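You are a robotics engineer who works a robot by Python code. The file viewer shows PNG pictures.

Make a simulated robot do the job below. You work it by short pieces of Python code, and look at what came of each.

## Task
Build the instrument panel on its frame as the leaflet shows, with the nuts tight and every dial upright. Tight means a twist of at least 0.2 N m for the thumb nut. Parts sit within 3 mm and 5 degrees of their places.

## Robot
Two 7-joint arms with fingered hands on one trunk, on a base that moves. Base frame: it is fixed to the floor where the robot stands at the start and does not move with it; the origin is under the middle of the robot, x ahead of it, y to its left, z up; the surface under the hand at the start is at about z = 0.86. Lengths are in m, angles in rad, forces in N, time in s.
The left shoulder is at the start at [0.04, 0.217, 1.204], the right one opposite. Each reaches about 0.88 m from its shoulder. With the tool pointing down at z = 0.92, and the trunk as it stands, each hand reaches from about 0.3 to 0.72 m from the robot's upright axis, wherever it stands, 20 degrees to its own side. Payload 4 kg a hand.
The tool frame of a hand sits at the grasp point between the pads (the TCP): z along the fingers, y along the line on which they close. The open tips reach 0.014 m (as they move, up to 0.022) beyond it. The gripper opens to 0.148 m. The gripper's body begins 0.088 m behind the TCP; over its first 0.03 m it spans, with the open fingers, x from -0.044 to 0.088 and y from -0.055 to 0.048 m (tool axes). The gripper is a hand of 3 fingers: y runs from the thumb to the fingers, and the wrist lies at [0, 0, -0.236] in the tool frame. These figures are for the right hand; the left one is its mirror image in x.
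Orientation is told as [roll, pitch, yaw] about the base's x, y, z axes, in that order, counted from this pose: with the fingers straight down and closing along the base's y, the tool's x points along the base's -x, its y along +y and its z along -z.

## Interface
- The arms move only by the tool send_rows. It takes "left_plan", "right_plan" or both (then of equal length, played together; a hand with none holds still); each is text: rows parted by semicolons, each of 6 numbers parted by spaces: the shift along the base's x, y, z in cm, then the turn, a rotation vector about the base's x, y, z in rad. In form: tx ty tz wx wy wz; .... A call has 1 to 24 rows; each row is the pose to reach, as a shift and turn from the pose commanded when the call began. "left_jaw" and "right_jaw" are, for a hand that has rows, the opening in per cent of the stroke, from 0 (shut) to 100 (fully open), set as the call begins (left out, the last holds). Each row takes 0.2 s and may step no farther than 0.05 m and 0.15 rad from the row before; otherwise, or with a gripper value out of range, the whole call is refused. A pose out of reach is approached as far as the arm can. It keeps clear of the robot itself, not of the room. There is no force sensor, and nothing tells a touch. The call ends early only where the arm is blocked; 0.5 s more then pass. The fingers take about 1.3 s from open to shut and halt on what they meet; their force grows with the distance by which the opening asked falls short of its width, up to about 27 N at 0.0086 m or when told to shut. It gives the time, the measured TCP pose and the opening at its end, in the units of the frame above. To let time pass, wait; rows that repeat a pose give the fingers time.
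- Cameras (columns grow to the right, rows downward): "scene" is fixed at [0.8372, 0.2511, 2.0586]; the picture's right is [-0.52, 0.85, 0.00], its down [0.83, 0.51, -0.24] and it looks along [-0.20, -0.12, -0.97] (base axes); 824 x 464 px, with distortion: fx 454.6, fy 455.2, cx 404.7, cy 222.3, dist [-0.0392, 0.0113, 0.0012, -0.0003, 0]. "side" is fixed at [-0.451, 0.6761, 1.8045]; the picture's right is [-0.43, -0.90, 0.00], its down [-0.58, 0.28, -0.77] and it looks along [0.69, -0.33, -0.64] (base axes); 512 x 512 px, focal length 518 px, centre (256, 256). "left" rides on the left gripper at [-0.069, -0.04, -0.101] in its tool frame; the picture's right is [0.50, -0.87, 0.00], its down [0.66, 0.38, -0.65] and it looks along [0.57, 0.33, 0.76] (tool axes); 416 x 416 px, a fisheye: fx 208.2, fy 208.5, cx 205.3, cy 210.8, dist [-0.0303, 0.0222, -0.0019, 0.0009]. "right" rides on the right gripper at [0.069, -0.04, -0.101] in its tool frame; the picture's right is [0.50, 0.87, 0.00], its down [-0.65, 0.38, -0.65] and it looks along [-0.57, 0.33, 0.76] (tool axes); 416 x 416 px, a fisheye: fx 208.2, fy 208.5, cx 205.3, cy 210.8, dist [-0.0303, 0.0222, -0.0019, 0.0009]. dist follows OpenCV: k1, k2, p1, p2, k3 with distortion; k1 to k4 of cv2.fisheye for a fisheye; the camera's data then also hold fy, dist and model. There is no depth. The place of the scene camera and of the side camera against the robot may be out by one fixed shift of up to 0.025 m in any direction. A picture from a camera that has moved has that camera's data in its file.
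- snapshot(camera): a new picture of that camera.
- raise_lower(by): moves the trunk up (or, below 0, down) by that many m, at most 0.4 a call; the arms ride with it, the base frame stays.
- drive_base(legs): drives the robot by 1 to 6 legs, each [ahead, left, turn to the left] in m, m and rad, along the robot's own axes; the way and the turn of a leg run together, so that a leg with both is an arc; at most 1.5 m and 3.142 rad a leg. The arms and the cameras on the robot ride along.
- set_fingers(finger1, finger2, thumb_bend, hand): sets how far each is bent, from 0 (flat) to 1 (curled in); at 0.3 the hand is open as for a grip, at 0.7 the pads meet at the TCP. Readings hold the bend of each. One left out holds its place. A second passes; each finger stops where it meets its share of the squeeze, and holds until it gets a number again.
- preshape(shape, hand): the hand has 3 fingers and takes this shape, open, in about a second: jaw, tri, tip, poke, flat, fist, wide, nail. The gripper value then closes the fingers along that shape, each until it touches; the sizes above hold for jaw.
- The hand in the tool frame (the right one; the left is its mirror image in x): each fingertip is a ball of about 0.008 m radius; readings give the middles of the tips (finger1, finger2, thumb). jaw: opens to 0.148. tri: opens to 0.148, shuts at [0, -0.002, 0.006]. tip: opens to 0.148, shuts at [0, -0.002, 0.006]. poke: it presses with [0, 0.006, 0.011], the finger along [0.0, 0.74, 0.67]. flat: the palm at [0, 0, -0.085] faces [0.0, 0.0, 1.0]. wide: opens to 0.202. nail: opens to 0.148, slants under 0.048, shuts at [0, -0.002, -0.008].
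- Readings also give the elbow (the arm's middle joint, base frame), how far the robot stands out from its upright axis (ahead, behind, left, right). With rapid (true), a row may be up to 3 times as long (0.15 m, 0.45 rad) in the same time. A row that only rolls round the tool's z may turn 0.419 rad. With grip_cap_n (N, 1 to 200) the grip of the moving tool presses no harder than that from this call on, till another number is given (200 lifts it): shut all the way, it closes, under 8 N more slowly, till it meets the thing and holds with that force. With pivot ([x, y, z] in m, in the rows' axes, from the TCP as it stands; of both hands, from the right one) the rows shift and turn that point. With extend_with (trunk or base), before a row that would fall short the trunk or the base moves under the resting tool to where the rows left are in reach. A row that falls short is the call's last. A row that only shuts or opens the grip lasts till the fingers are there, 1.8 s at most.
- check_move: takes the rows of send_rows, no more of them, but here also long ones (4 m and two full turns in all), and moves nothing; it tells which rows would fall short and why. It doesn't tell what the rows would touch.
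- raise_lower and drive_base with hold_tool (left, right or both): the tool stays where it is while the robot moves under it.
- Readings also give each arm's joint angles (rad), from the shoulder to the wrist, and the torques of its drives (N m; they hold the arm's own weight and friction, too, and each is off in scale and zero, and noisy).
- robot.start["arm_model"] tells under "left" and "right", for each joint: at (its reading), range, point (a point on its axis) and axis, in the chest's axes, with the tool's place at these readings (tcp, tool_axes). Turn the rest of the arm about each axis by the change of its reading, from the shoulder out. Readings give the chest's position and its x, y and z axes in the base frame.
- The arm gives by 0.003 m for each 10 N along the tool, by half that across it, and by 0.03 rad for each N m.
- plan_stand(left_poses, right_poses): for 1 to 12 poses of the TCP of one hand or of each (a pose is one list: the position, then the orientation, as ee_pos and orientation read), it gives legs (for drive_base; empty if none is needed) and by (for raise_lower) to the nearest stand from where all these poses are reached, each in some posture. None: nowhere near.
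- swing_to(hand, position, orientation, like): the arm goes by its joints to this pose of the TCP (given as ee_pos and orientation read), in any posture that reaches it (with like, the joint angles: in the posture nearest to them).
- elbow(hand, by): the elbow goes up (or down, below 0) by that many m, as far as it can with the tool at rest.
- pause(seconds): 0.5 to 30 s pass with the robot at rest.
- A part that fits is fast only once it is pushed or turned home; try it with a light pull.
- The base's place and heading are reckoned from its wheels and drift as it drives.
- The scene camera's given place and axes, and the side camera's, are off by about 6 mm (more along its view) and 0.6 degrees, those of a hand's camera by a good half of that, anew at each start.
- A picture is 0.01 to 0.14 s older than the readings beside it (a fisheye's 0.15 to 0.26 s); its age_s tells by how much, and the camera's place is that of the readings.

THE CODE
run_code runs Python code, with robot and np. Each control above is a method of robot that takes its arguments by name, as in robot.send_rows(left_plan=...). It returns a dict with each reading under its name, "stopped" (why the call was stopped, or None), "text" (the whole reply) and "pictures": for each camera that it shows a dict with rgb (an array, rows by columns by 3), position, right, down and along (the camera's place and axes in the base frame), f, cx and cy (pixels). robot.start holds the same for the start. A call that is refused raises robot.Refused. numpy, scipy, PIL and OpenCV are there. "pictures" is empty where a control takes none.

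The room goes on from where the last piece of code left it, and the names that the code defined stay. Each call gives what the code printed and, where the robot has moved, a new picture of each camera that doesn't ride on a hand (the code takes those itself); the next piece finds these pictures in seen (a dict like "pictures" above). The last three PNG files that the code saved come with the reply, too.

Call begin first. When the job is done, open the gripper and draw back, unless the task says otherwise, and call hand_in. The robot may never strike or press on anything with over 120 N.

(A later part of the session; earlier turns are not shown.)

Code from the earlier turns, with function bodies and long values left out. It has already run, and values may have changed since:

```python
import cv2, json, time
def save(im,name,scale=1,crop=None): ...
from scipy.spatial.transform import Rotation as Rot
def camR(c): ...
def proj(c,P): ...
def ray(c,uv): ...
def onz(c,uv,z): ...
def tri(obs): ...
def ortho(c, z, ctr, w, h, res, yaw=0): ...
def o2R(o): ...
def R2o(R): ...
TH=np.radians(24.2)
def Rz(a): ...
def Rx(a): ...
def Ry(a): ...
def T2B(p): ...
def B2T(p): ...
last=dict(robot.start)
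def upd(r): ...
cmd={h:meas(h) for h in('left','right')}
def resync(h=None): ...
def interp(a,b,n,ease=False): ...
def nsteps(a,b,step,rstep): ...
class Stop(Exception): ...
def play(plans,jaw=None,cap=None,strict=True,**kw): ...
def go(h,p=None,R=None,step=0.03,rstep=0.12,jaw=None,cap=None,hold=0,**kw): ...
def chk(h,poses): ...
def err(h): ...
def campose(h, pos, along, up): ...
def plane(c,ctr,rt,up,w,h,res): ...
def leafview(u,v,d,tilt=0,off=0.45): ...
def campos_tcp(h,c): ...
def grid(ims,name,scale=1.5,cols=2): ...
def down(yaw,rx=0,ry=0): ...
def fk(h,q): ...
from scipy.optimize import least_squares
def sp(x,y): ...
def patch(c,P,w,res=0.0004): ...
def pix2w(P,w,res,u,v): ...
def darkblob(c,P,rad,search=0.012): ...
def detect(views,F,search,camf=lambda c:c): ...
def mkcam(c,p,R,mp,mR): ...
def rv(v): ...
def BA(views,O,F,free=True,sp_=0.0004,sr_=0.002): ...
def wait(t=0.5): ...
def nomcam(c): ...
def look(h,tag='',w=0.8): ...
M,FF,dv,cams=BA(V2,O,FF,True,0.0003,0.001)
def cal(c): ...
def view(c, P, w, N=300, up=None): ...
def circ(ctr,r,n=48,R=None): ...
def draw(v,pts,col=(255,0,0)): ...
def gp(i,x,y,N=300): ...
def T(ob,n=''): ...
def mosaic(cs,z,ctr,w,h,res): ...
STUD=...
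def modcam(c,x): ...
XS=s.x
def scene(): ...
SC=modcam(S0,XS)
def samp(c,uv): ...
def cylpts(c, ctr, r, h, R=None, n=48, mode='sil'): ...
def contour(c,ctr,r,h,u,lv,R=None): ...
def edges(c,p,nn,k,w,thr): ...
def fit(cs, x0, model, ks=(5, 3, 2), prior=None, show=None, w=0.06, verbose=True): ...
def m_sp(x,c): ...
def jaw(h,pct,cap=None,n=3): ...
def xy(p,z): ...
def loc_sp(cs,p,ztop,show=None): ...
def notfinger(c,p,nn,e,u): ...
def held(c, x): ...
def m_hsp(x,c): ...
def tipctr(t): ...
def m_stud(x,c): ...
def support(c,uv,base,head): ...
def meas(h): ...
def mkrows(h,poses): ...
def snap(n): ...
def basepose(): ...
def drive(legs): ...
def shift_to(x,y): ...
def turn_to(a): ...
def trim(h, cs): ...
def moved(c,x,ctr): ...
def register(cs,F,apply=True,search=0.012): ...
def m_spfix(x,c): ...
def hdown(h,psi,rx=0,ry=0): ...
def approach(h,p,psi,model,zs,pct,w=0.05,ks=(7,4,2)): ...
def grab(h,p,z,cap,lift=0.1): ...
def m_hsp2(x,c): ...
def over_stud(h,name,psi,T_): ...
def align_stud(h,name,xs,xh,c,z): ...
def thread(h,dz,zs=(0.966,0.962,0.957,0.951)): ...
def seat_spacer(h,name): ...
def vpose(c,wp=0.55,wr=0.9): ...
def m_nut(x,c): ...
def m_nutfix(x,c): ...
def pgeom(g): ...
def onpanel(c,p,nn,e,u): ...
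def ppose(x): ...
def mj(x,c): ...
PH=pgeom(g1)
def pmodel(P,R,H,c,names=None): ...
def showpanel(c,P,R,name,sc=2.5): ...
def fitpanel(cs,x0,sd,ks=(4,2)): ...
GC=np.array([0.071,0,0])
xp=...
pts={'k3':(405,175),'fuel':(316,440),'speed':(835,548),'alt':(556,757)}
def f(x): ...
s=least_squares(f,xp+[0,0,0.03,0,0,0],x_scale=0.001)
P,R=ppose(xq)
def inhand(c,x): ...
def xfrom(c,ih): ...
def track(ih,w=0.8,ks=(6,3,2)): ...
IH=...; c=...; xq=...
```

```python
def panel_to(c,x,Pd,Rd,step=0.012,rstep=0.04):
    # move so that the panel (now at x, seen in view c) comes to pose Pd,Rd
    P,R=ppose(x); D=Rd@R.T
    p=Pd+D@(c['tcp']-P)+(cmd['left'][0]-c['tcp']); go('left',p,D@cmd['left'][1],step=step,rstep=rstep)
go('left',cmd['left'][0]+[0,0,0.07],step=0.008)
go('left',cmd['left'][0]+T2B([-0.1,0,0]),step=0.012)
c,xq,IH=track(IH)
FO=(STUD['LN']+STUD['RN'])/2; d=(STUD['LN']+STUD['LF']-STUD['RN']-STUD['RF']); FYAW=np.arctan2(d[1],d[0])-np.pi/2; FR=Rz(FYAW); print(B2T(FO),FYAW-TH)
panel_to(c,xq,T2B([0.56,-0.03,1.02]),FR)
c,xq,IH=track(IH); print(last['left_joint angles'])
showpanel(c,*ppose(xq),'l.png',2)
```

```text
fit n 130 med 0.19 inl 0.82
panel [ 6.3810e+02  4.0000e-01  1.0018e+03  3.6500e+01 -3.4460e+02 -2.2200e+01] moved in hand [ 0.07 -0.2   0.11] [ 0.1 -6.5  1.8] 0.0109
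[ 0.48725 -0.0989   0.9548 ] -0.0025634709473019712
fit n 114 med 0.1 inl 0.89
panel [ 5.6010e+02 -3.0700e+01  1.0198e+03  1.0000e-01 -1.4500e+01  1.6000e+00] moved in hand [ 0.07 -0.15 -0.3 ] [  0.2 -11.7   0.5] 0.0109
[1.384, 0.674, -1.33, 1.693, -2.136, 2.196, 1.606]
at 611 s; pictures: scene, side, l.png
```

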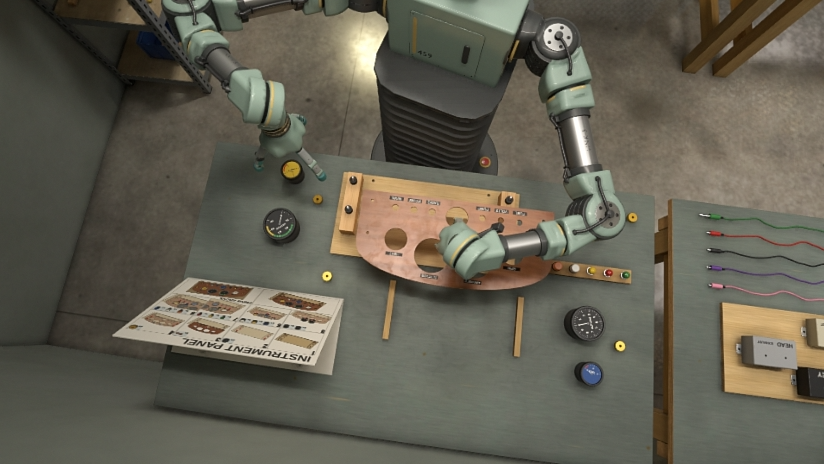

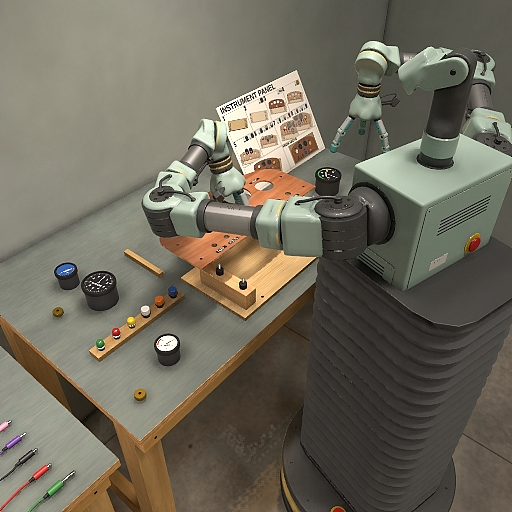

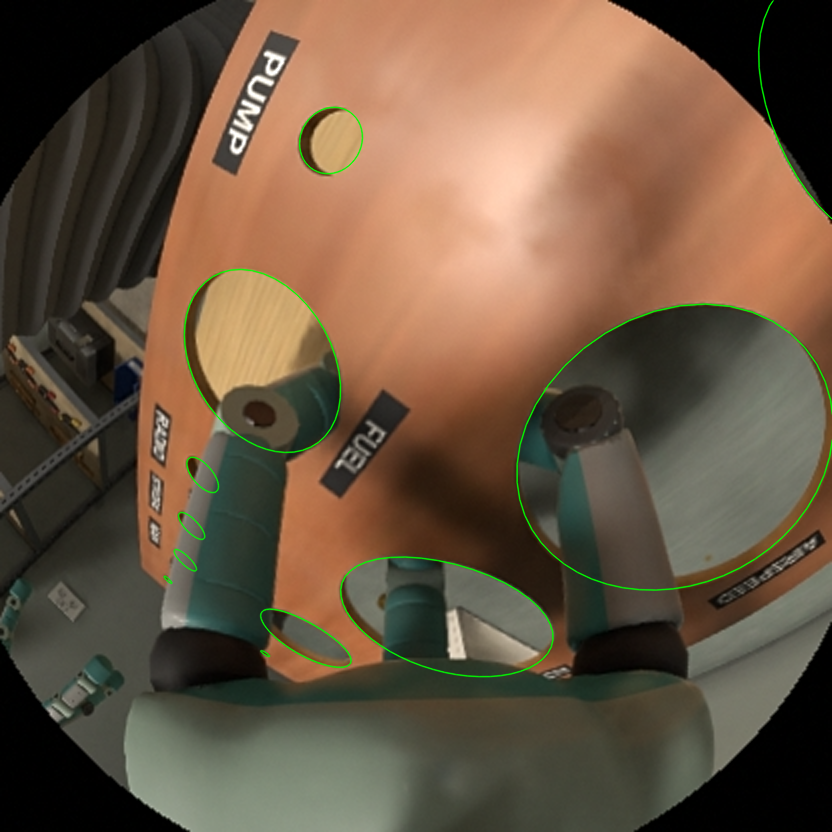

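```python
panel_to(c,xq,T2B([0.50,-0.04,0.98]),FR)
c,xq,IH=track(IH)
go('right',T2B([0.58,-0.32,1.1]),hdown('right',-0.5)); go('right',T2B([0.58,-0.32,1.025]),step=0.015)
cr0=cal(look('right'))
xr=fitpanel([cr0],xq,[.01,.01,.01,.1,.1,.1],ks=(6,3,2)); print((xr*1e3).round(1))
showpanel(cr0,*ppose(xr),'r.png',2.5)
grid([view(cr0,STUD[n],0.04) for n in('RN','RF')],'g.png',1.5,2)
```

```text
fit n 112 med 0.11 inl 0.86
panel [ 4.997e+02 -3.940e+01  9.789e+02  4.000e-01  4.000e-01 -6.000e+00] moved in hand [ 0.04 -0.01 -0.02] [ 0.5 -4.6  0.5] 0.0109
fit n 106 med 0.12 inl 0.98
[500.4 -37.8 980.2   2.2  -2.4  -6.8]
at 619 s; pictures: scene, side, r.png, g.png
```

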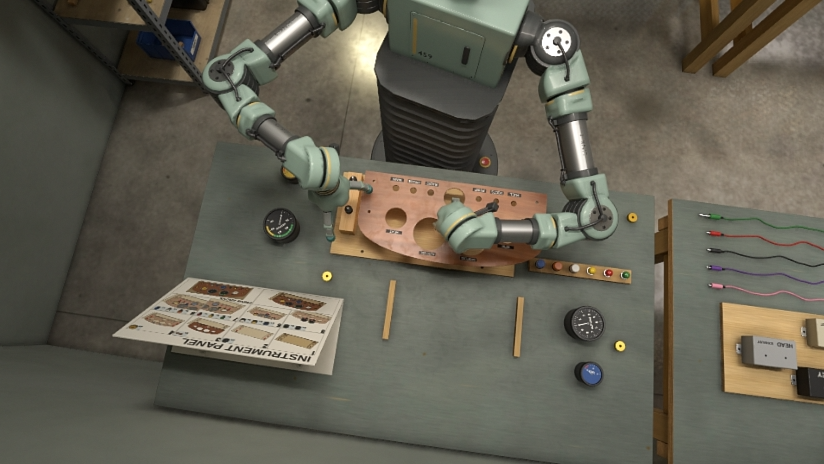

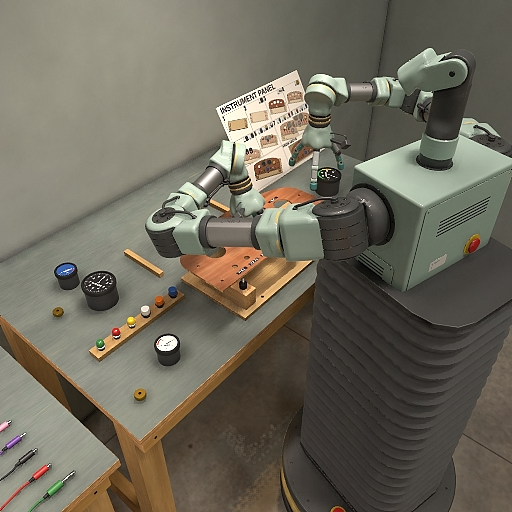

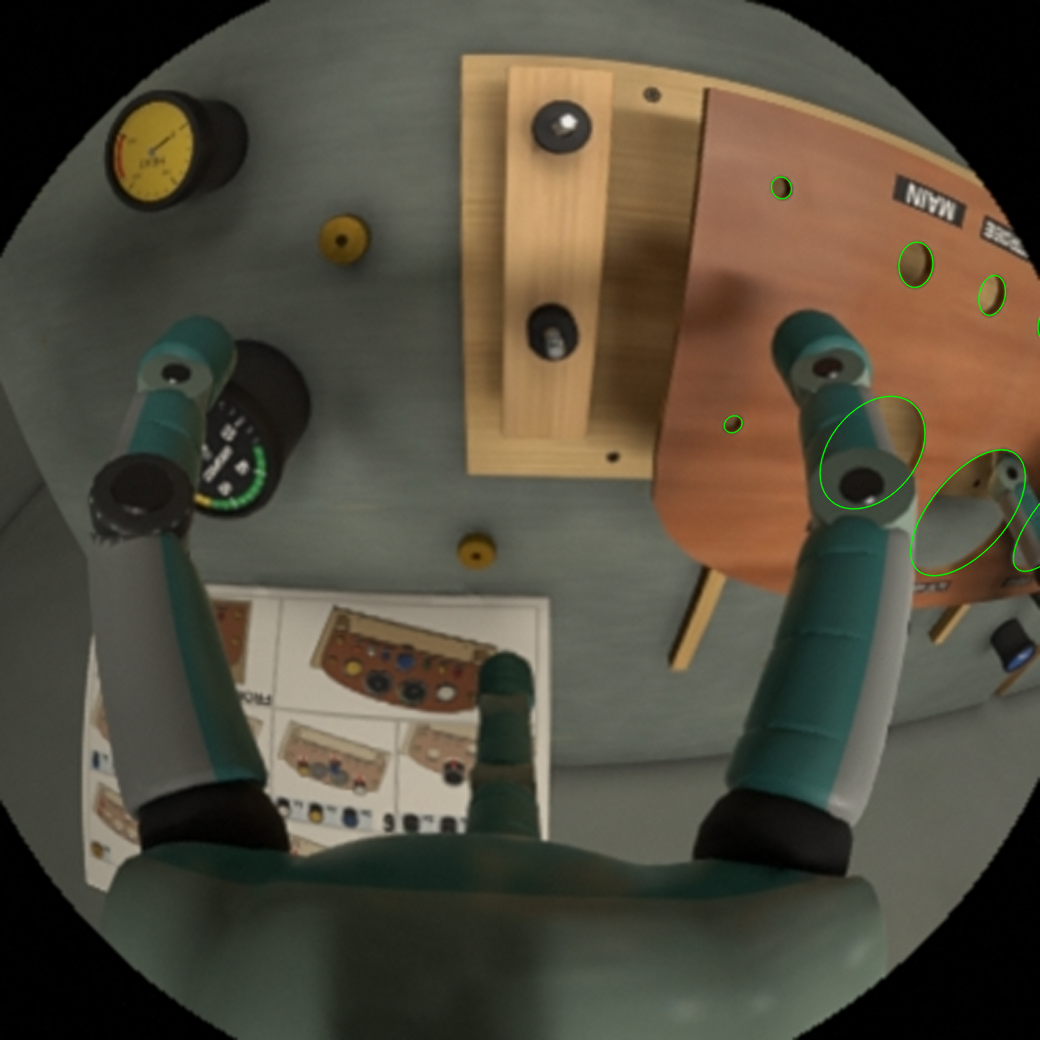

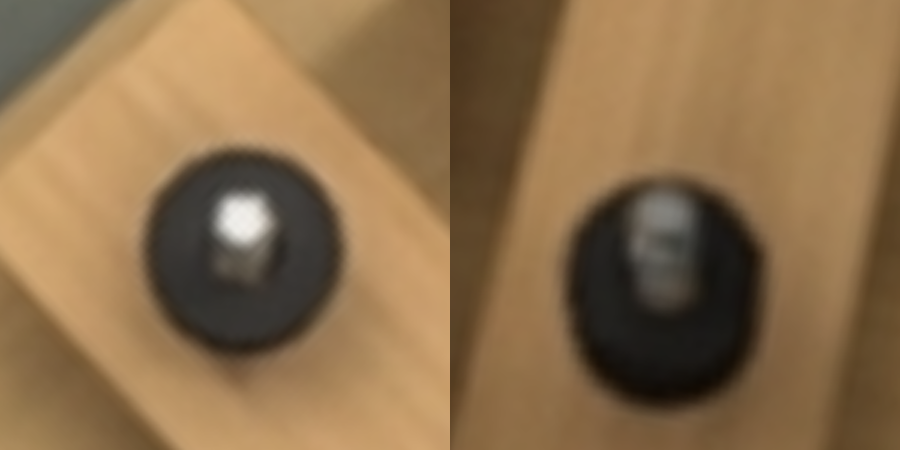

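```python
vs=[view(cr0,STUD[n],0.04) for n in('RN','RF')]
def tip_px(v,x,y): return proj(cr0,v['position']+ray(v,np.array([x,y])))
OB=[(STUD['RN'],tip_px(vs[0],244/1.5-.17,218/1.5-.17)),(STUD['RF'],tip_px(vs[1],(662-450)/1.5-.17,213/1.5-.17))]
for n in('sRN','sRF'): OB.append((FF[n],darkblob(cr0,FF[n],0.0035,0.005)))
RC=T2B([0.53,-0.30,0.93])
s=least_squares(lambda x:np.r_[np.concatenate([proj(moved(cr0,x,RC),P)-uv for P,uv in OB])/0.25,x[3]/0.001,x[2]/0.002],np.zeros(4),x_scale=0.001); XR=s.x
print((B2T(xy(XR,0))*1e3).round(2),XR[2:]*1e3,(s.fun*0.25).round(2))
CR=moved(cr0,XR,RC)
xr=fitpanel([CR],xq,[.01,.01,.01,.1,.1,.1],ks=(4,2)); print((xr*1e3).round(1))
ZPT=0.9548+0.006
panel_to(c,xq,xy(FO,ZPT+0.012),FR,step=0.006)
c,xq,IH=track(IH)
def rview():
    d=dict(CR); d['rgb']=snap('right')['rgb']; return d
def shift_img(a,b,box):
    x0,y0,x1,y1=box; g=lambda i:cv2.cvtColor(np.ascontiguousarray(i['rgb'][y0:y1,x0:x1]),cv2.COLOR_RGB2GRAY).astype(np.float32)
    W=np.eye(2,3,dtype=np.float32); cc,W=cv2.findTransformECC(g(a),g(b),W,cv2.MOTION_TRANSLATION,(3,100,1e-6),None,3); return W[:,2].round(2)
cr=rview(); print(shift_img(cr0,cr,(35,30,105,90)),shift_img(cr0,cr,(120,80,155,112)),shift_img(cr0,cr,(120,240,185,300)))
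xr=fitpanel([cr],xq,[.01,.01,.01,.1,.1,.1],ks=(4,2)); print((xr*1e3).round(1))
showpanel(cr,*ppose(xr),'r.png',2.5)
def holedev(x):
    P,R=ppose(x); return {n:(B2T(P+R@[*PH['h'+n][:2],-0.006]-STUD[n])*1e3).round(1).tolist() for n in STUD}
print(holedev(xq)); print(holedev(xr))
```

```text
[-0.77 -1.39  0.  ] [ 1.27123953 -0.05744098] [-0.29 -0.01  0.03 -0.05  0.22  0.13  0.21 -0.02 -0.01  0.16]
fit n 106 med 0.12 inl 0.98
[499.3 -39.2 980.1   2.5  -2.4  -5.5]
fit n 117 med 0.12 inl 0.9
panel [ 4.872e+02 -9.940e+01  9.724e+02  2.600e+00 -5.400e+00 -8.000e-01] moved in hand [ 0.   -0.02  0.  ] [-0.2 -2.9  0.1] 0.0109
[ 0.18 -0.06] [0.28 0.02] [ 0.11 -0.03]
fit n 148 med 0.15 inl 0.93
[486.5 -98.6 973.8   7.8  -2.1   1.4]
{'RN': [0.4, -0.7, 11.0], 'RF': [0.7, -0.5, 11.5], 'LN': [-0.4, -0.3, 12.1], 'LF': [0.0, -0.1, 12.5]}
{'RN': [0.1, 0.2, 11.4], 'RF': [0.4, 0.5, 11.6], 'LN': [-1.5, 0.6, 14.6], 'LF': [-1.1, 0.9, 14.8]}
at 622 s; pictures: scene, side, r.png
```

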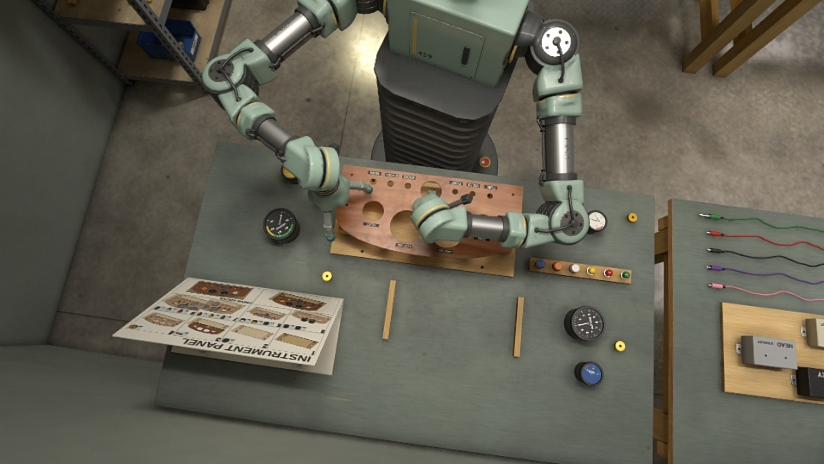

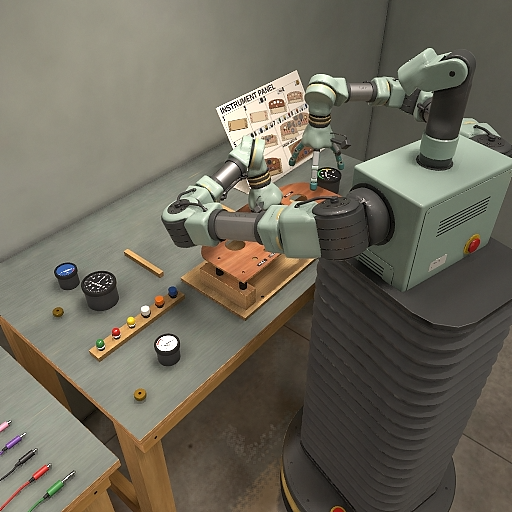

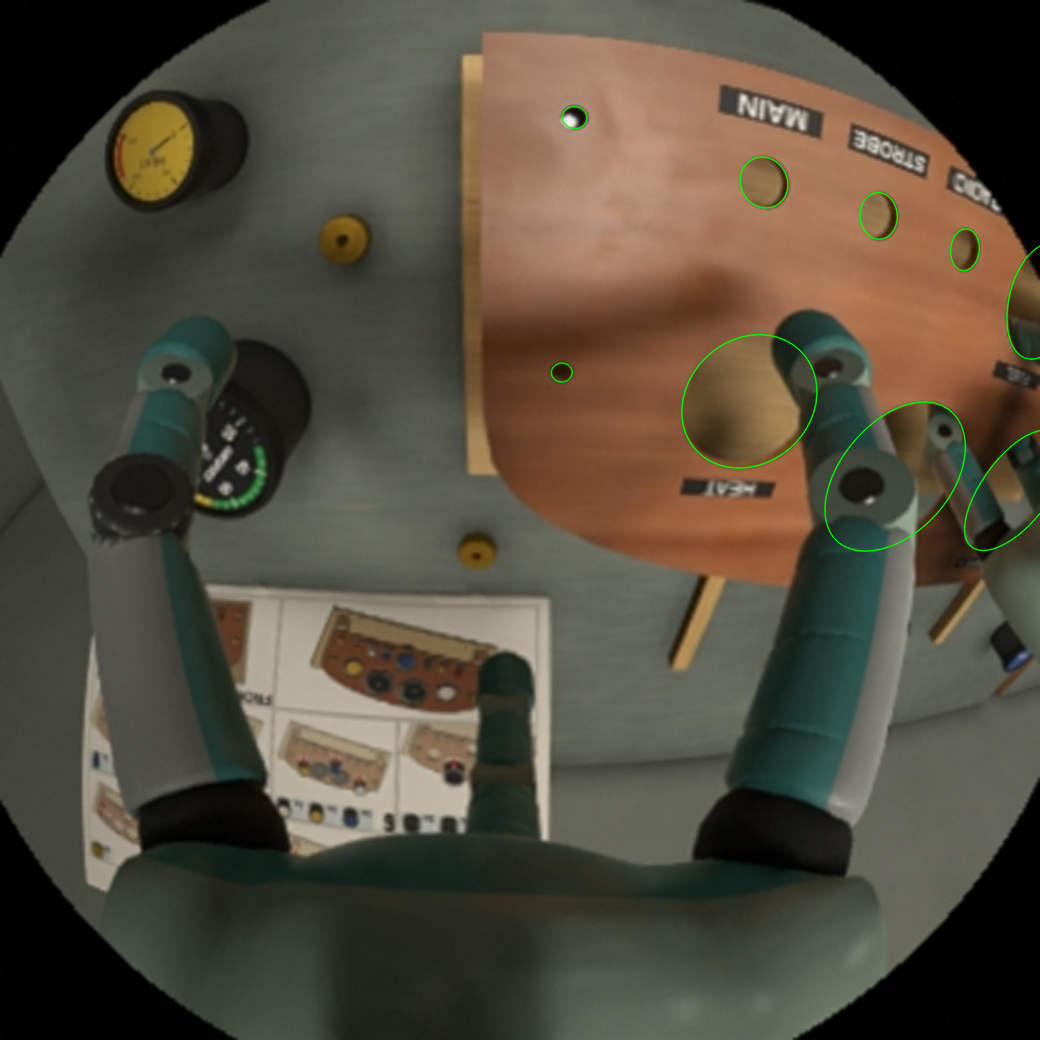

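```python
xm=0.6*xr+0.4*xq
panel_to(c,xm,xy(FO,ZPT+0.003),FR,step=0.002)
c,xq,IH=track(IH); cr=rview(); xr=fitpanel([cr],xq,[.01,.01,.01,.1,.1,.1],ks=(4,2)); print((xr*1e3).round(1))
print(shift_img(cr0,cr,(35,30,105,90)),shift_img(cr0,cr,(120,80,155,112)))
print(holedev(xq)); print(holedev(xr))
def scene_avg(n=4):
    a=[snap('scene') for i in range(n)]; d=modcam(a[0],XS); d['rgb']=np.mean([i['rgb'] for i in a],0).round().astype(np.uint8); return d
sc=scene_avg()
vs=[]
for n in('LN',):
    for cc,z in((SC,0.9548),(sc,ZPT+0.002)):
        v=dict(rgb=ortho(cc,z,STUD[n][:2],0.04,0.04,0.0001,TH)); cv2.drawMarker(v['rgb'],(200,200),(0,255,0),cv2.MARKER_CROSS,100,1); vs.append(v)
P,R=ppose(xr)
for n in('RN','RF'):
    v=dict(rgb=ortho(cr,xr[2]-0.0005,STUD[n][:2],0.02,0.02,0.00005,TH)); cv2.circle(v['rgb'],(200,200),60,(0,255,0),1); vs.append(v)
grid(vs,'g.png',1,4)
for n in('k1','k2','k3','hLN'):
    Pq=P+R@[*PH[n][:2],0]; uv=darkblob(sc,Pq,PH[n][2],0.004)
    print(n,None if uv is None else (B2T(onz(sc,uv,Pq[2])-Pq)*1e3).round(2))
```

```text
fit n 117 med 0.1 inl 0.86
panel [488.5 -98.5 963.5  -3.6  -2.6  -7. ] moved in hand [ 0.09 -0.17  0.01] [-0.6  0.6 -0.7] 0.0113
fit n 161 med 0.16 inl 0.91
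[488.7 -97.9 964.8   2.2  -2.5  -5.5]
[ 0.16 -0.04] [0.21 0.04]
{'RN': [0.4, 0.2, 3.4], 'RF': [0.7, -0.1, 3.6], 'LN': [2.1, 0.6, 2.0], 'LF': [2.5, 0.3, 2.2]}
{'RN': [0.8, 0.8, 3.6], 'RF': [1.1, 0.5, 3.8], 'LN': [2.0, 1.2, 4.5], 'LF': [2.4, 0.9, 4.7]}
k1 None
k2 None
k3 None
hLN None
at 625 s; pictures: scene, side, g.png
```

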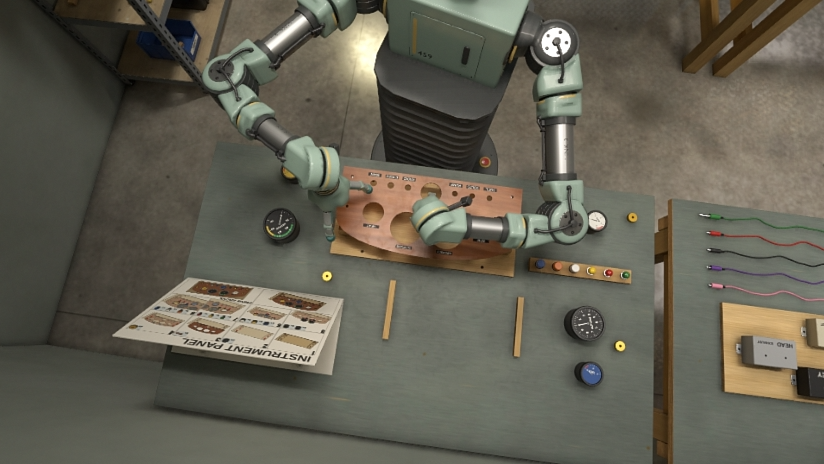

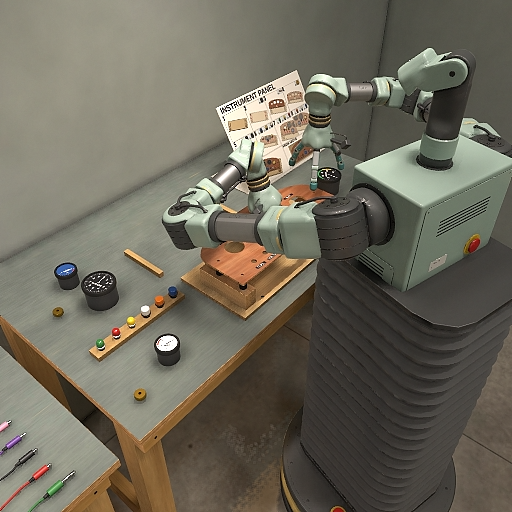

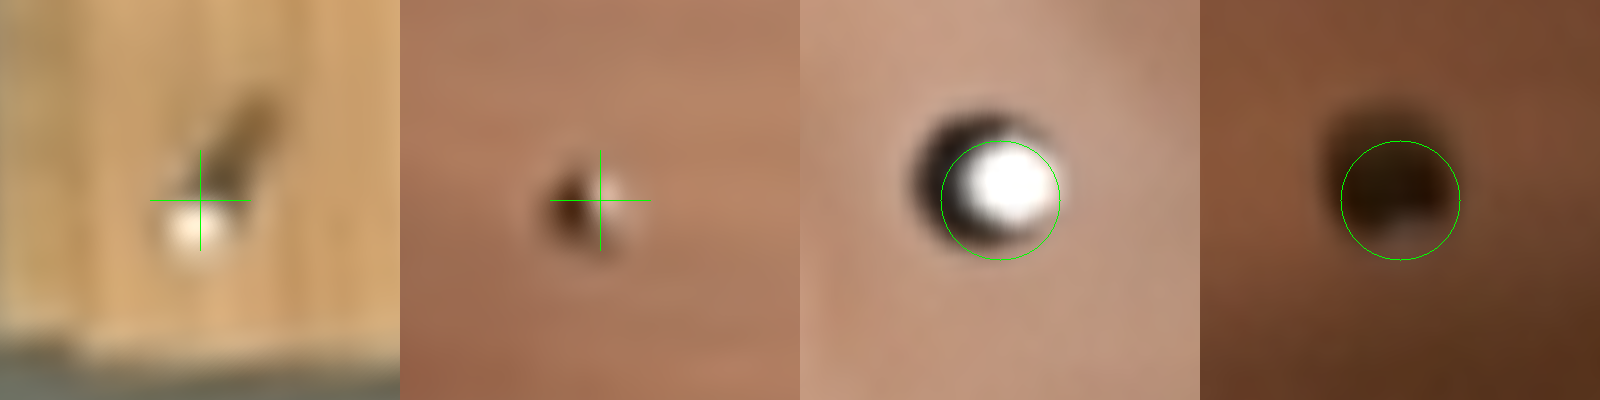

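```python
def both():
    global c,xq,IH,cr,xr
    c=cal(look('left')); xq=fitpanel([c],xfrom(c,IH),[.01,.01,.01,.1,.1,.1],ks=(5,2)); IH=inhand(c,xq)
    cr=rview(); xr=fitpanel([cr],xq,[.01,.01,.01,.1,.1,.1],ks=(4,2))
    print('L',holedev(xq)); print('R',holedev(xr))
def nudge(x,xd,gain=1.0,step=0.002):
    P,R=ppose(x); P2,R2=ppose(x+gain*(xd-x)); D=R2@R.T
    go('left',cmd['left'][0]+(P2+D@(c['tcp']-P)-c['tcp']),D@cmd['left'][1],step=step)
XD=np.r_[B2T(xy(FO,ZPT+0.003)),0,0,FYAW-TH]
def comb():
    # place of the right end from the right camera, turn from both
    P,R=ppose(xr); E=P+R@[0.04,-0.205,0]; x=xr.copy(); x[3]=0.5*(xr[3]+xq[3]); x[4]=0.5*(xr[4]+xq[4]); x[5]=0.65*xr[5]+0.35*xq[5]
    R=ppose(x)[1]; x[:3]=B2T(E-R@[0.04,-0.205,0]); return x
for it in range(5):
    xm=comb(); dev=np.array(list(holedev(xm).values())); print(it,dev.tolist())
    if np.abs(dev[:,:2]).max()<0.45: break
    xd=XD.copy(); xd[2:5]=xm[2:5]
    nudge(xm,xd,0.65); both()
```

```text
0 [[0.8, 0.8, 3.6], [1.1, 0.5, 3.8], [2.2, 1.2, 3.3], [2.6, 0.9, 3.5]]
fit n 116 med 0.11 inl 0.89
fit n 158 med 0.14 inl 0.91
L {'RN': [-0.2, -0.6, 3.3], 'RF': [0.1, -0.8, 3.5], 'LN': [0.9, -0.2, 1.7], 'LF': [1.3, -0.4, 2.0]}
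R {'RN': [-0.5, 0.0, 3.9], 'RF': [-0.2, -0.2, 3.9], 'LN': [0.4, 0.4, 4.6], 'LF': [0.8, 0.2, 4.5]}
1 [[-0.5, 0.0, 3.9], [-0.2, -0.2, 3.9], [0.5, 0.4, 3.4], [0.9, 0.2, 3.5]]
fit n 116 med 0.13 inl 0.87
fit n 162 med 0.15 inl 0.92
L {'RN': [0.0, -0.7, 3.6], 'RF': [0.3, -0.9, 3.7], 'LN': [0.8, -0.3, 1.6], 'LF': [1.2, -0.5, 1.7]}
R {'RN': [-0.2, 0.0, 4.0], 'RF': [0.1, -0.1, 3.9], 'LN': [0.3, 0.4, 4.7], 'LF': [0.7, 0.3, 4.6]}
2 [[-0.2, 0.0, 3.9], [0.1, -0.1, 3.9], [0.4, 0.4, 3.3], [0.8, 0.3, 3.3]]
fit n 121 med 0.11 inl 0.84
fit n 167 med 0.17 inl 0.9
L {'RN': [0.5, -0.9, 3.3], 'RF': [0.8, -0.7, 3.5], 'LN': [-0.8, -0.5, 1.1], 'LF': [-0.4, -0.3, 1.4]}
R {'RN': [0.6, -0.7, 3.7], 'RF': [0.9, -0.3, 3.9], 'LN': [-1.3, -0.3, 3.5], 'LF': [-0.9, 0.1, 3.7]}
3 [[0.6, -0.7, 3.7], [0.9, -0.4, 3.9], [-1.1, -0.3, 2.5], [-0.7, 0.0, 2.8]]
fit n 121 med 0.12 inl 0.86
fit n 163 med 0.15 inl 0.91
L {'RN': [0.6, -0.4, 3.3], 'RF': [0.9, -0.2, 3.6], 'LN': [-0.6, -0.0, 1.6], 'LF': [-0.2, 0.2, 1.9]}
R {'RN': [0.7, -0.1, 3.8], 'RF': [1.0, 0.3, 3.9], 'LN': [-1.4, 0.3, 4.0], 'LF': [-1.0, 0.7, 4.1]}
4 [[0.7, -0.1, 3.8], [1.0, 0.2, 4.0], [-1.1, 0.3, 3.0], [-0.7, 0.6, 3.2]]
fit n 119 med 0.1 inl 0.87
fit n 162 med 0.16 inl 0.92
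L {'RN': [0.1, -0.3, 3.0], 'RF': [0.4, -0.7, 3.3], 'LN': [2.1, 0.0, 1.6], 'LF': [2.5, -0.4, 1.9]}
R {'RN': [0.1, 0.1, 3.8], 'RF': [0.3, -0.1, 3.6], 'LN': [1.4, 0.5, 4.6], 'LF': [1.8, 0.3, 4.4]}
at 633 s; pictures: scene, side
```

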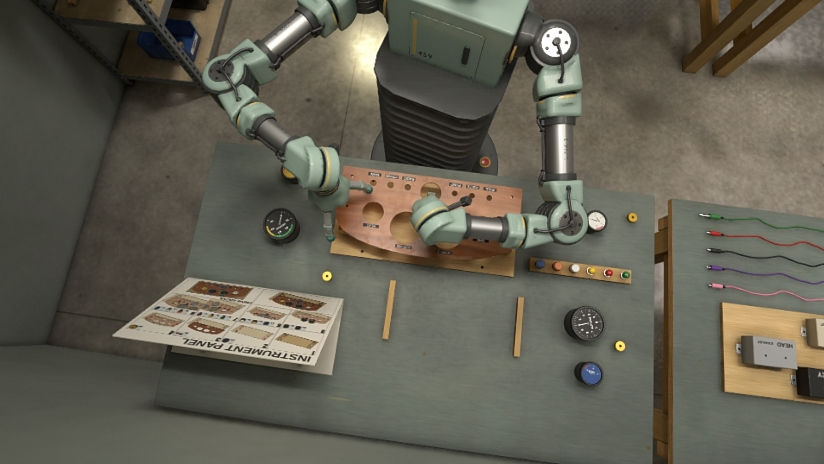

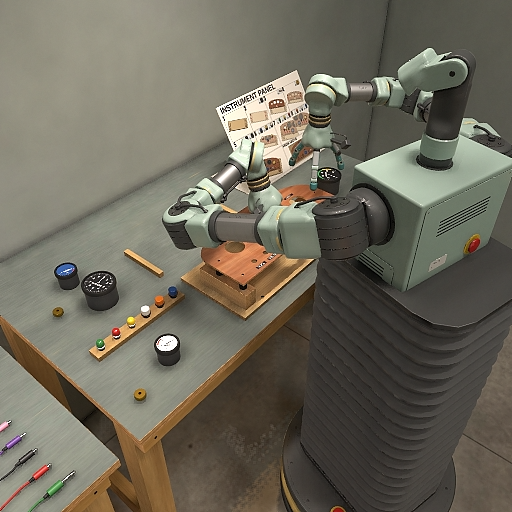

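```python
xm=comb(); xd=XD.copy(); xd[2:5]=xm[2:5]
nudge(xm,xd,0.45); both()
go('left',cmd['left'][0]+[0,0,-0.002],step=0.001); both()
```

```text
fit n 119 med 0.11 inl 0.85
fit n 163 med 0.14 inl 0.9
L {'RN': [-0.9, -0.7, 3.1], 'RF': [-0.6, -1.1, 3.4], 'LN': [1.1, -0.3, 1.7], 'LF': [1.5, -0.7, 2.0]}
R {'RN': [-0.9, -0.3, 3.7], 'RF': [-0.6, -0.6, 3.8], 'LN': [0.5, 0.1, 4.9], 'LF': [0.9, -0.2, 5.0]}
fit n 121 med 0.15 inl 0.83
fit n 160 med 0.17 inl 0.89
L {'RN': [-0.3, -0.7, 1.3], 'RF': [0.0, -1.0, 1.6], 'LN': [1.1, -0.3, 0.1], 'LF': [1.5, -0.6, 0.4]}
R {'RN': [-0.6, 0.3, 1.3], 'RF': [-0.3, 0.1, 1.2], 'LN': [0.6, 0.7, 3.2], 'LF': [1.0, 0.4, 3.1]}
at 636 s; pictures: scene, side
```

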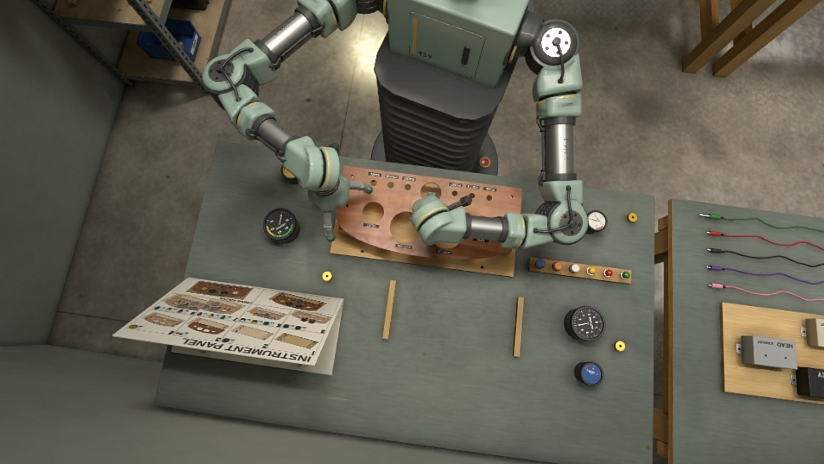

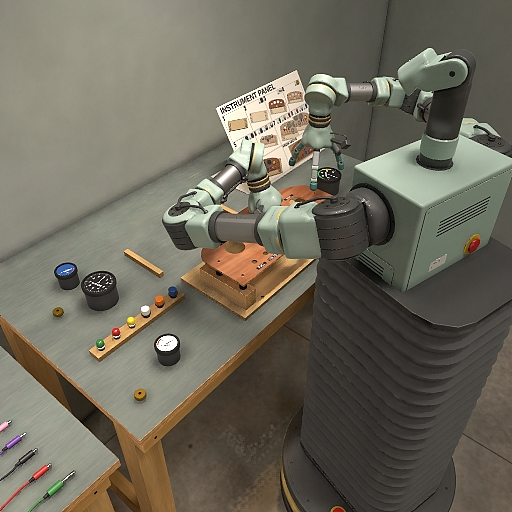

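```python
for i in range(3):
    go('left',cmd['left'][0]+[0,0,-0.002],step=0.001); both()
    hd=holedev(xq)
    if abs(hd['LN'][2]-hd['RN'][2]+1.2)>3: print('tilting'); break
showpanel(cr,*ppose(xr),'r.png',2)
save(scene_avg(2),'s.png',6,(480,170,540,240))
```

```text
fit n 118 med 0.15 inl 0.86
fit n 156 med 0.18 inl 0.92
L {'RN': [-1.6, -0.5, -1.1], 'RF': [-1.3, -1.0, -0.8], 'LN': [1.0, -0.1, -1.1], 'LF': [1.4, -0.6, -0.9]}
R {'RN': [-1.5, -0.2, -0.6], 'RF': [-1.2, -0.5, -0.8], 'LN': [-0.2, 0.2, 1.5], 'LF': [0.2, -0.1, 1.3]}
fit n 121 med 0.12 inl 0.84
fit n 155 med 0.17 inl 0.9
L {'RN': [-0.9, 0.0, -2.8], 'RF': [-0.6, -0.4, -2.5], 'LN': [0.9, 0.4, -3.7], 'LF': [1.3, 0.0, -3.3]}
R {'RN': [-1.8, 0.3, -1.9], 'RF': [-1.5, -0.0, -1.7], 'LN': [0.0, 0.7, -1.2], 'LF': [0.4, 0.3, -0.9]}
fit n 120 med 0.15 inl 0.84
fit n 159 med 0.2 inl 0.87
L {'RN': [-0.8, -0.7, -5.4], 'RF': [-0.5, -0.9, -4.9], 'LN': [0.1, -0.3, -6.0], 'LF': [0.5, -0.5, -5.5]}
R {'RN': [-0.8, -0.4, -3.7], 'RF': [-0.5, -0.5, -3.7], 'LN': [-0.6, -0.0, -3.4], 'LF': [-0.2, -0.1, -3.4]}
at 642 s; pictures: scene, side, r.png, s.png
```

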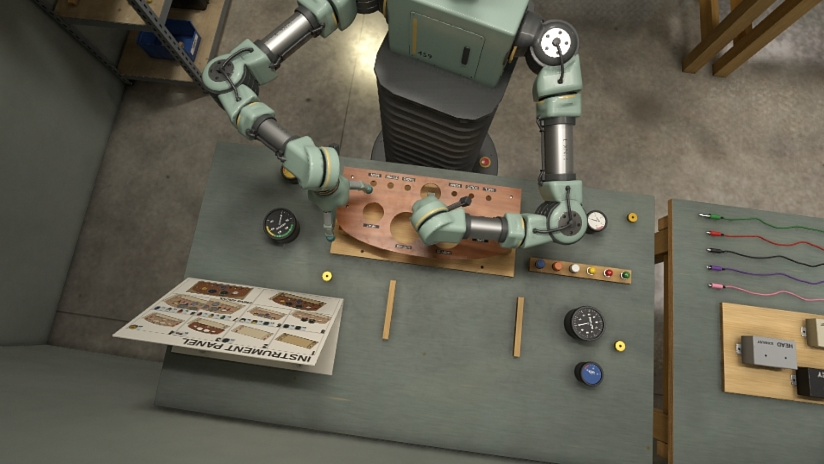

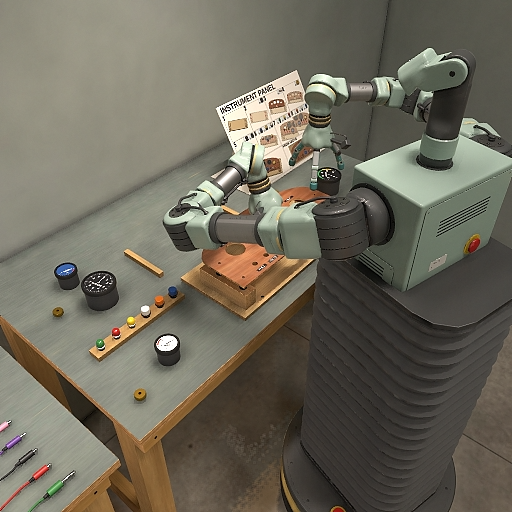

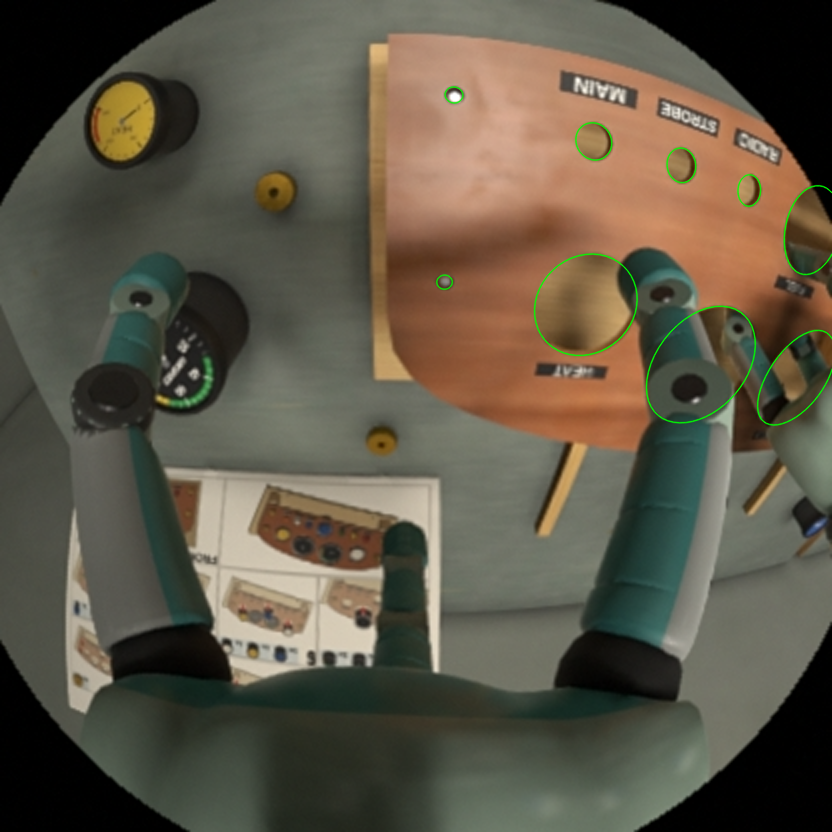

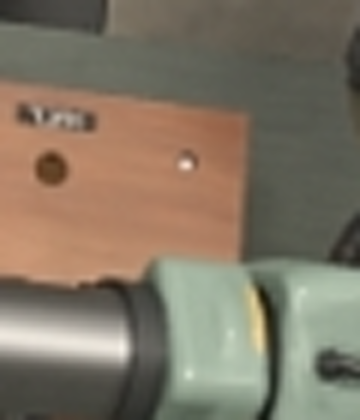

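```python
go('left',cmd['left'][0]+T2B([0.0005,0.0003,-0.005]),step=0.0015); both()
for dz in(-0.005,-0.003,-0.002,-0.0015):
    go('left',cmd['left'][0]+[0,0,dz],step=0.0015); both(); print(cmd['left'][0][2],err('left'),last['left_fingertips'])
showpanel(cr,*ppose(xr),'r.png',2)
```

```text
fit n 116 med 0.15 inl 0.82
fit n 161 med 0.17 inl 0.91
L {'RN': [-0.0, -0.0, -11.3], 'RF': [0.2, -0.1, -8.7], 'LN': [0.5, 0.4, -13.7], 'LF': [0.9, 0.2, -11.1]}
R {'RN': [0.0, -0.9, -10.4], 'RF': [0.2, -0.9, -7.3], 'LN': [-0.0, -0.5, -12.2], 'LF': [0.3, -0.5, -9.1]}
fit n 113 med 0.15 inl 0.79
fit n 153 med 0.13 inl 0.89
L {'RN': [0.9, -0.8, -18.4], 'RF': [1.2, -0.9, -15.5], 'LN': [1.0, -0.5, -17.4], 'LF': [1.3, -0.5, -14.5]}
R {'RN': [0.2, -0.6, -17.2], 'RF': [0.4, -0.7, -13.9], 'LN': [0.4, -0.2, -15.6], 'LF': [0.7, -0.3, -12.4]}
0.9141017023910183 (array([0.4, 0. , 2.5]), array([-0.03,  0.14, -0.13])) [[-0.0058, 0.0022, 0.0019], [0.0049, 0.0025, 0.0015], [0.0002, -0.0055, 0.0015]]
fit n 111 med 0.19 inl 0.83
fit n 144 med 0.13 inl 0.94
L {'RN': [0.3, -0.5, -18.4], 'RF': [0.6, -0.7, -17.6], 'LN': [1.3, -0.1, -19.5], 'LF': [1.6, -0.3, -18.7]}
R {'RN': [0.3, -0.7, -17.5], 'RF': [0.6, -0.7, -16.5], 'LN': [0.2, -0.3, -17.7], 'LF': [0.6, -0.3, -16.7]}
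0.9111017023910183 (array([ 0. , -0.1,  1.5]), array([ 0.02,  0.08, -0.31])) [[-0.0058, 0.0022, 0.0019], [0.0049, 0.0025, 0.0015], [0.0002, -0.0055, 0.0015]]
fit n 106 med 0.12 inl 0.87
fit n 146 med 0.15 inl 0.92
L {'RN': [0.6, -0.4, -18.8], 'RF': [0.9, -0.5, -18.9], 'LN': [1.1, -0.0, -19.7], 'LF': [1.5, -0.1, -19.7]}
R {'RN': [0.4, -0.3, -18.1], 'RF': [0.7, -0.3, -18.2], 'LN': [0.6, 0.1, -17.7], 'LF': [1.0, 0.1, -17.8]}
0.9091017023910183 (array([0.2, 0.6, 1.6]), array([ 0.02,  0.08, -0.09])) [[-0.0051, 0.0023, 0.0023], [0.004, 0.0019, 0.0007], [-0.0006, -0.0051, 0.0025]]
fit n 108 med 0.12 inl 0.84
fit n 146 med 0.14 inl 0.88
L {'RN': [0.2, 0.4, -18.7], 'RF': [0.5, 0.5, -18.8], 'LN': [-0.3, 0.8, -19.3], 'LF': [0.1, 0.9, -19.5]}
R {'RN': [-0.3, 0.3, -18.1], 'RF': [-0.0, 0.2, -18.1], 'LN': [-0.2, 0.7, -18.1], 'LF': [0.2, 0.6, -18.1]}
0.9076017023910183 (array([0.6, 0.8, 2.3]), array([ 0.03,  0.13, -0.09])) [[-0.0056, 0.0011, 0.0003], [0.0022, 0.0035, 0.0002], [-0.0003, -0.0037, 0.0019]]
at 652 s; pictures: scene, side, r.png
```

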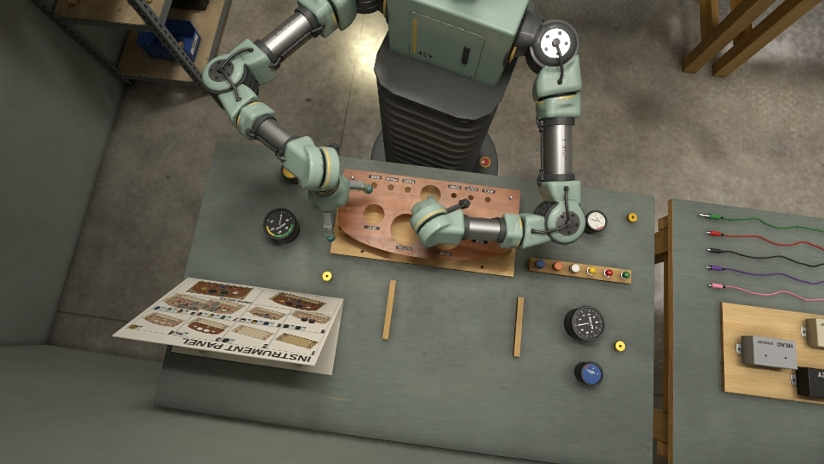

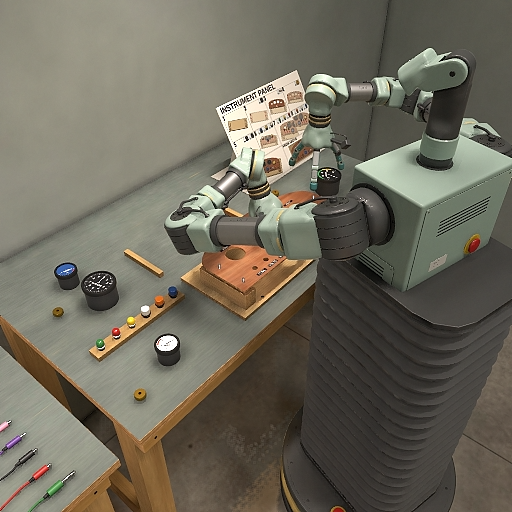

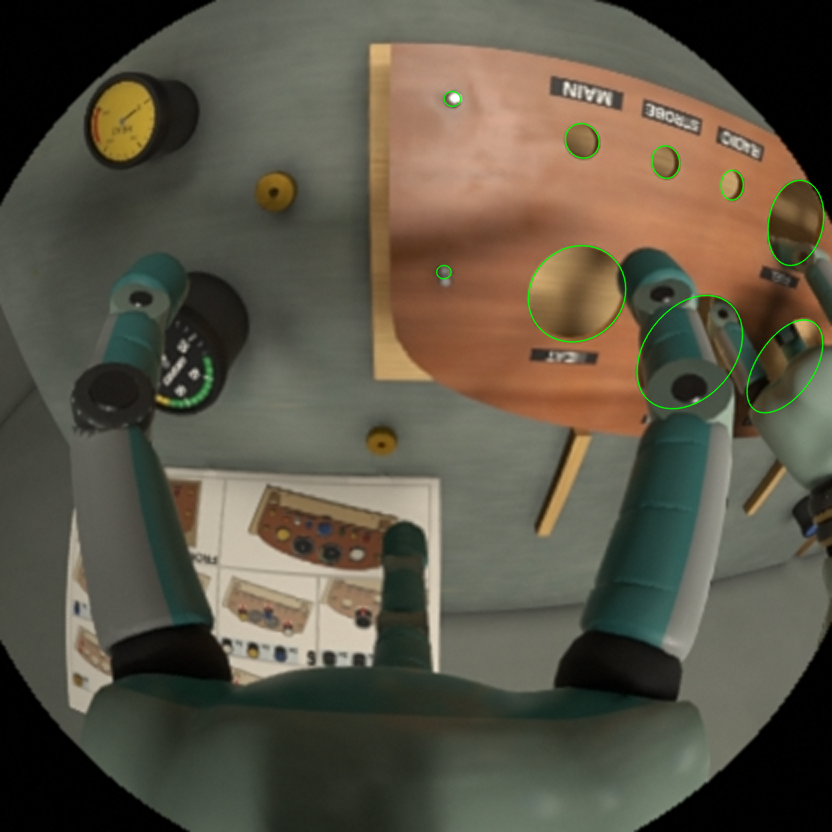

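```python
cam0=mkcam(dict(c,h='left'),np.zeros(3),np.eye(3),*M['left'])
e=np.array([-0.866,0.5,0]); n=np.array([-0.5,-0.866,0])
FG={}
for pct,sc_,pts in[(100,2,[(159,303),(138,398)]),(50,2.5,[(297,408),(198,497)]),(27,2,[(289,343),(205,401)]),(15,1.5,[(236,265),(173,306)])]:
    out=[]
    for uv,o in zip(pts,(0.008,0.0105)):
        d=ray(cam0,(np.array(uv)+.5)/sc_-.5); t=(o-cam0['position']@n)/(d@n); q=cam0['position']+t*d; out.append((q@e,q[2]))
    FG[pct]=out; print(pct,'tip',0.008+0.074*pct/100,np.round(out,4).tolist())
P,R=ppose(xq); print(B2T(c['tcp']),B2T(P+R@GC),c['R'].T@(P+R@GC-c['tcp']),B2T(c['R'][:,2]))
```

```text
100 tip 0.08199999999999999 [[0.0785, -0.0163], [0.0654, -0.0498]]
50 tip 0.045 [[0.0568, -0.012], [0.0619, -0.0475]]
27 tip 0.02798 [[0.0425, -0.0095], [0.0533, -0.0434]]
15 tip 0.0191 [[0.035, -0.0091], [0.0479, -0.0424]]
[ 0.54524403 -0.09945885  0.90903086] [ 0.55822731 -0.09839079  0.94167023] [ 0.00066048  0.00010693 -0.03513669] [-0.35548902 -0.04235927 -0.93372011]
at 652 s; pictures: none, as the robot has not moved
```

```python
go('left',cmd['left'][0]+[0,0,0.002],step=0.001)
jaw('left',20,n=3); jaw('left',45,cap=200,n=4); wait(); print(last['left_fingertips'],err('left'))
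Pg=xy(FO+FR@GC,0.9424)
go('left',Pg+[0,0,-0.022],hdown('left',-np.pi/6),step=0.004,rstep=0.04); wait()
cr=rview(); xr=fitpanel([cr],xr,[.01,.01,.01,.1,.1,.1],ks=(4,2)); print(holedev(xr),last['left_fingertips'])
go('left',Pg+[0,0,0.03],step=0.006); go('left',Pg+[0,0,0.08],step=0.02)
both()
showpanel(c,*ppose(xq),'l.png',2)
```

```text
[[-0.0348, 0.0201, 0.0057], [0.0352, 0.0205, 0.0056], [0.0, -0.0414, 0.0055]] (array([0.5, 1.6, 0.6]), array([ 0.03,  0.13, -0.09]))
fit n 152 med 0.14 inl 0.89
{'RN': [-0.8, 0.4, -17.7], 'RF': [-0.5, 0.4, -17.8], 'LN': [-0.8, 0.8, -18.1], 'LF': [-0.4, 0.8, -18.2]} [[-0.0348, 0.0201, 0.0057], [0.0352, 0.0205, 0.0056], [0.0, -0.0414, 0.0055]]
fit n 23 med 0.27 inl 0.7
fit n 12 med 0.16 inl 0.83
L {'RN': [10.2, 3.9, 60.6], 'RF': [4.2, 2.6, 91.5], 'LN': [5.7, 3.3, 88.6], 'LF': [-0.1, 2.0, 119.5]}
R {'RN': [8.2, 3.3, 60.4], 'RF': [2.9, 0.9, 89.5], 'LN': [8.9, 2.4, 92.9], 'LF': [3.7, -0.0, 122.1]}
at 664 s; pictures: scene, side, l.png
```

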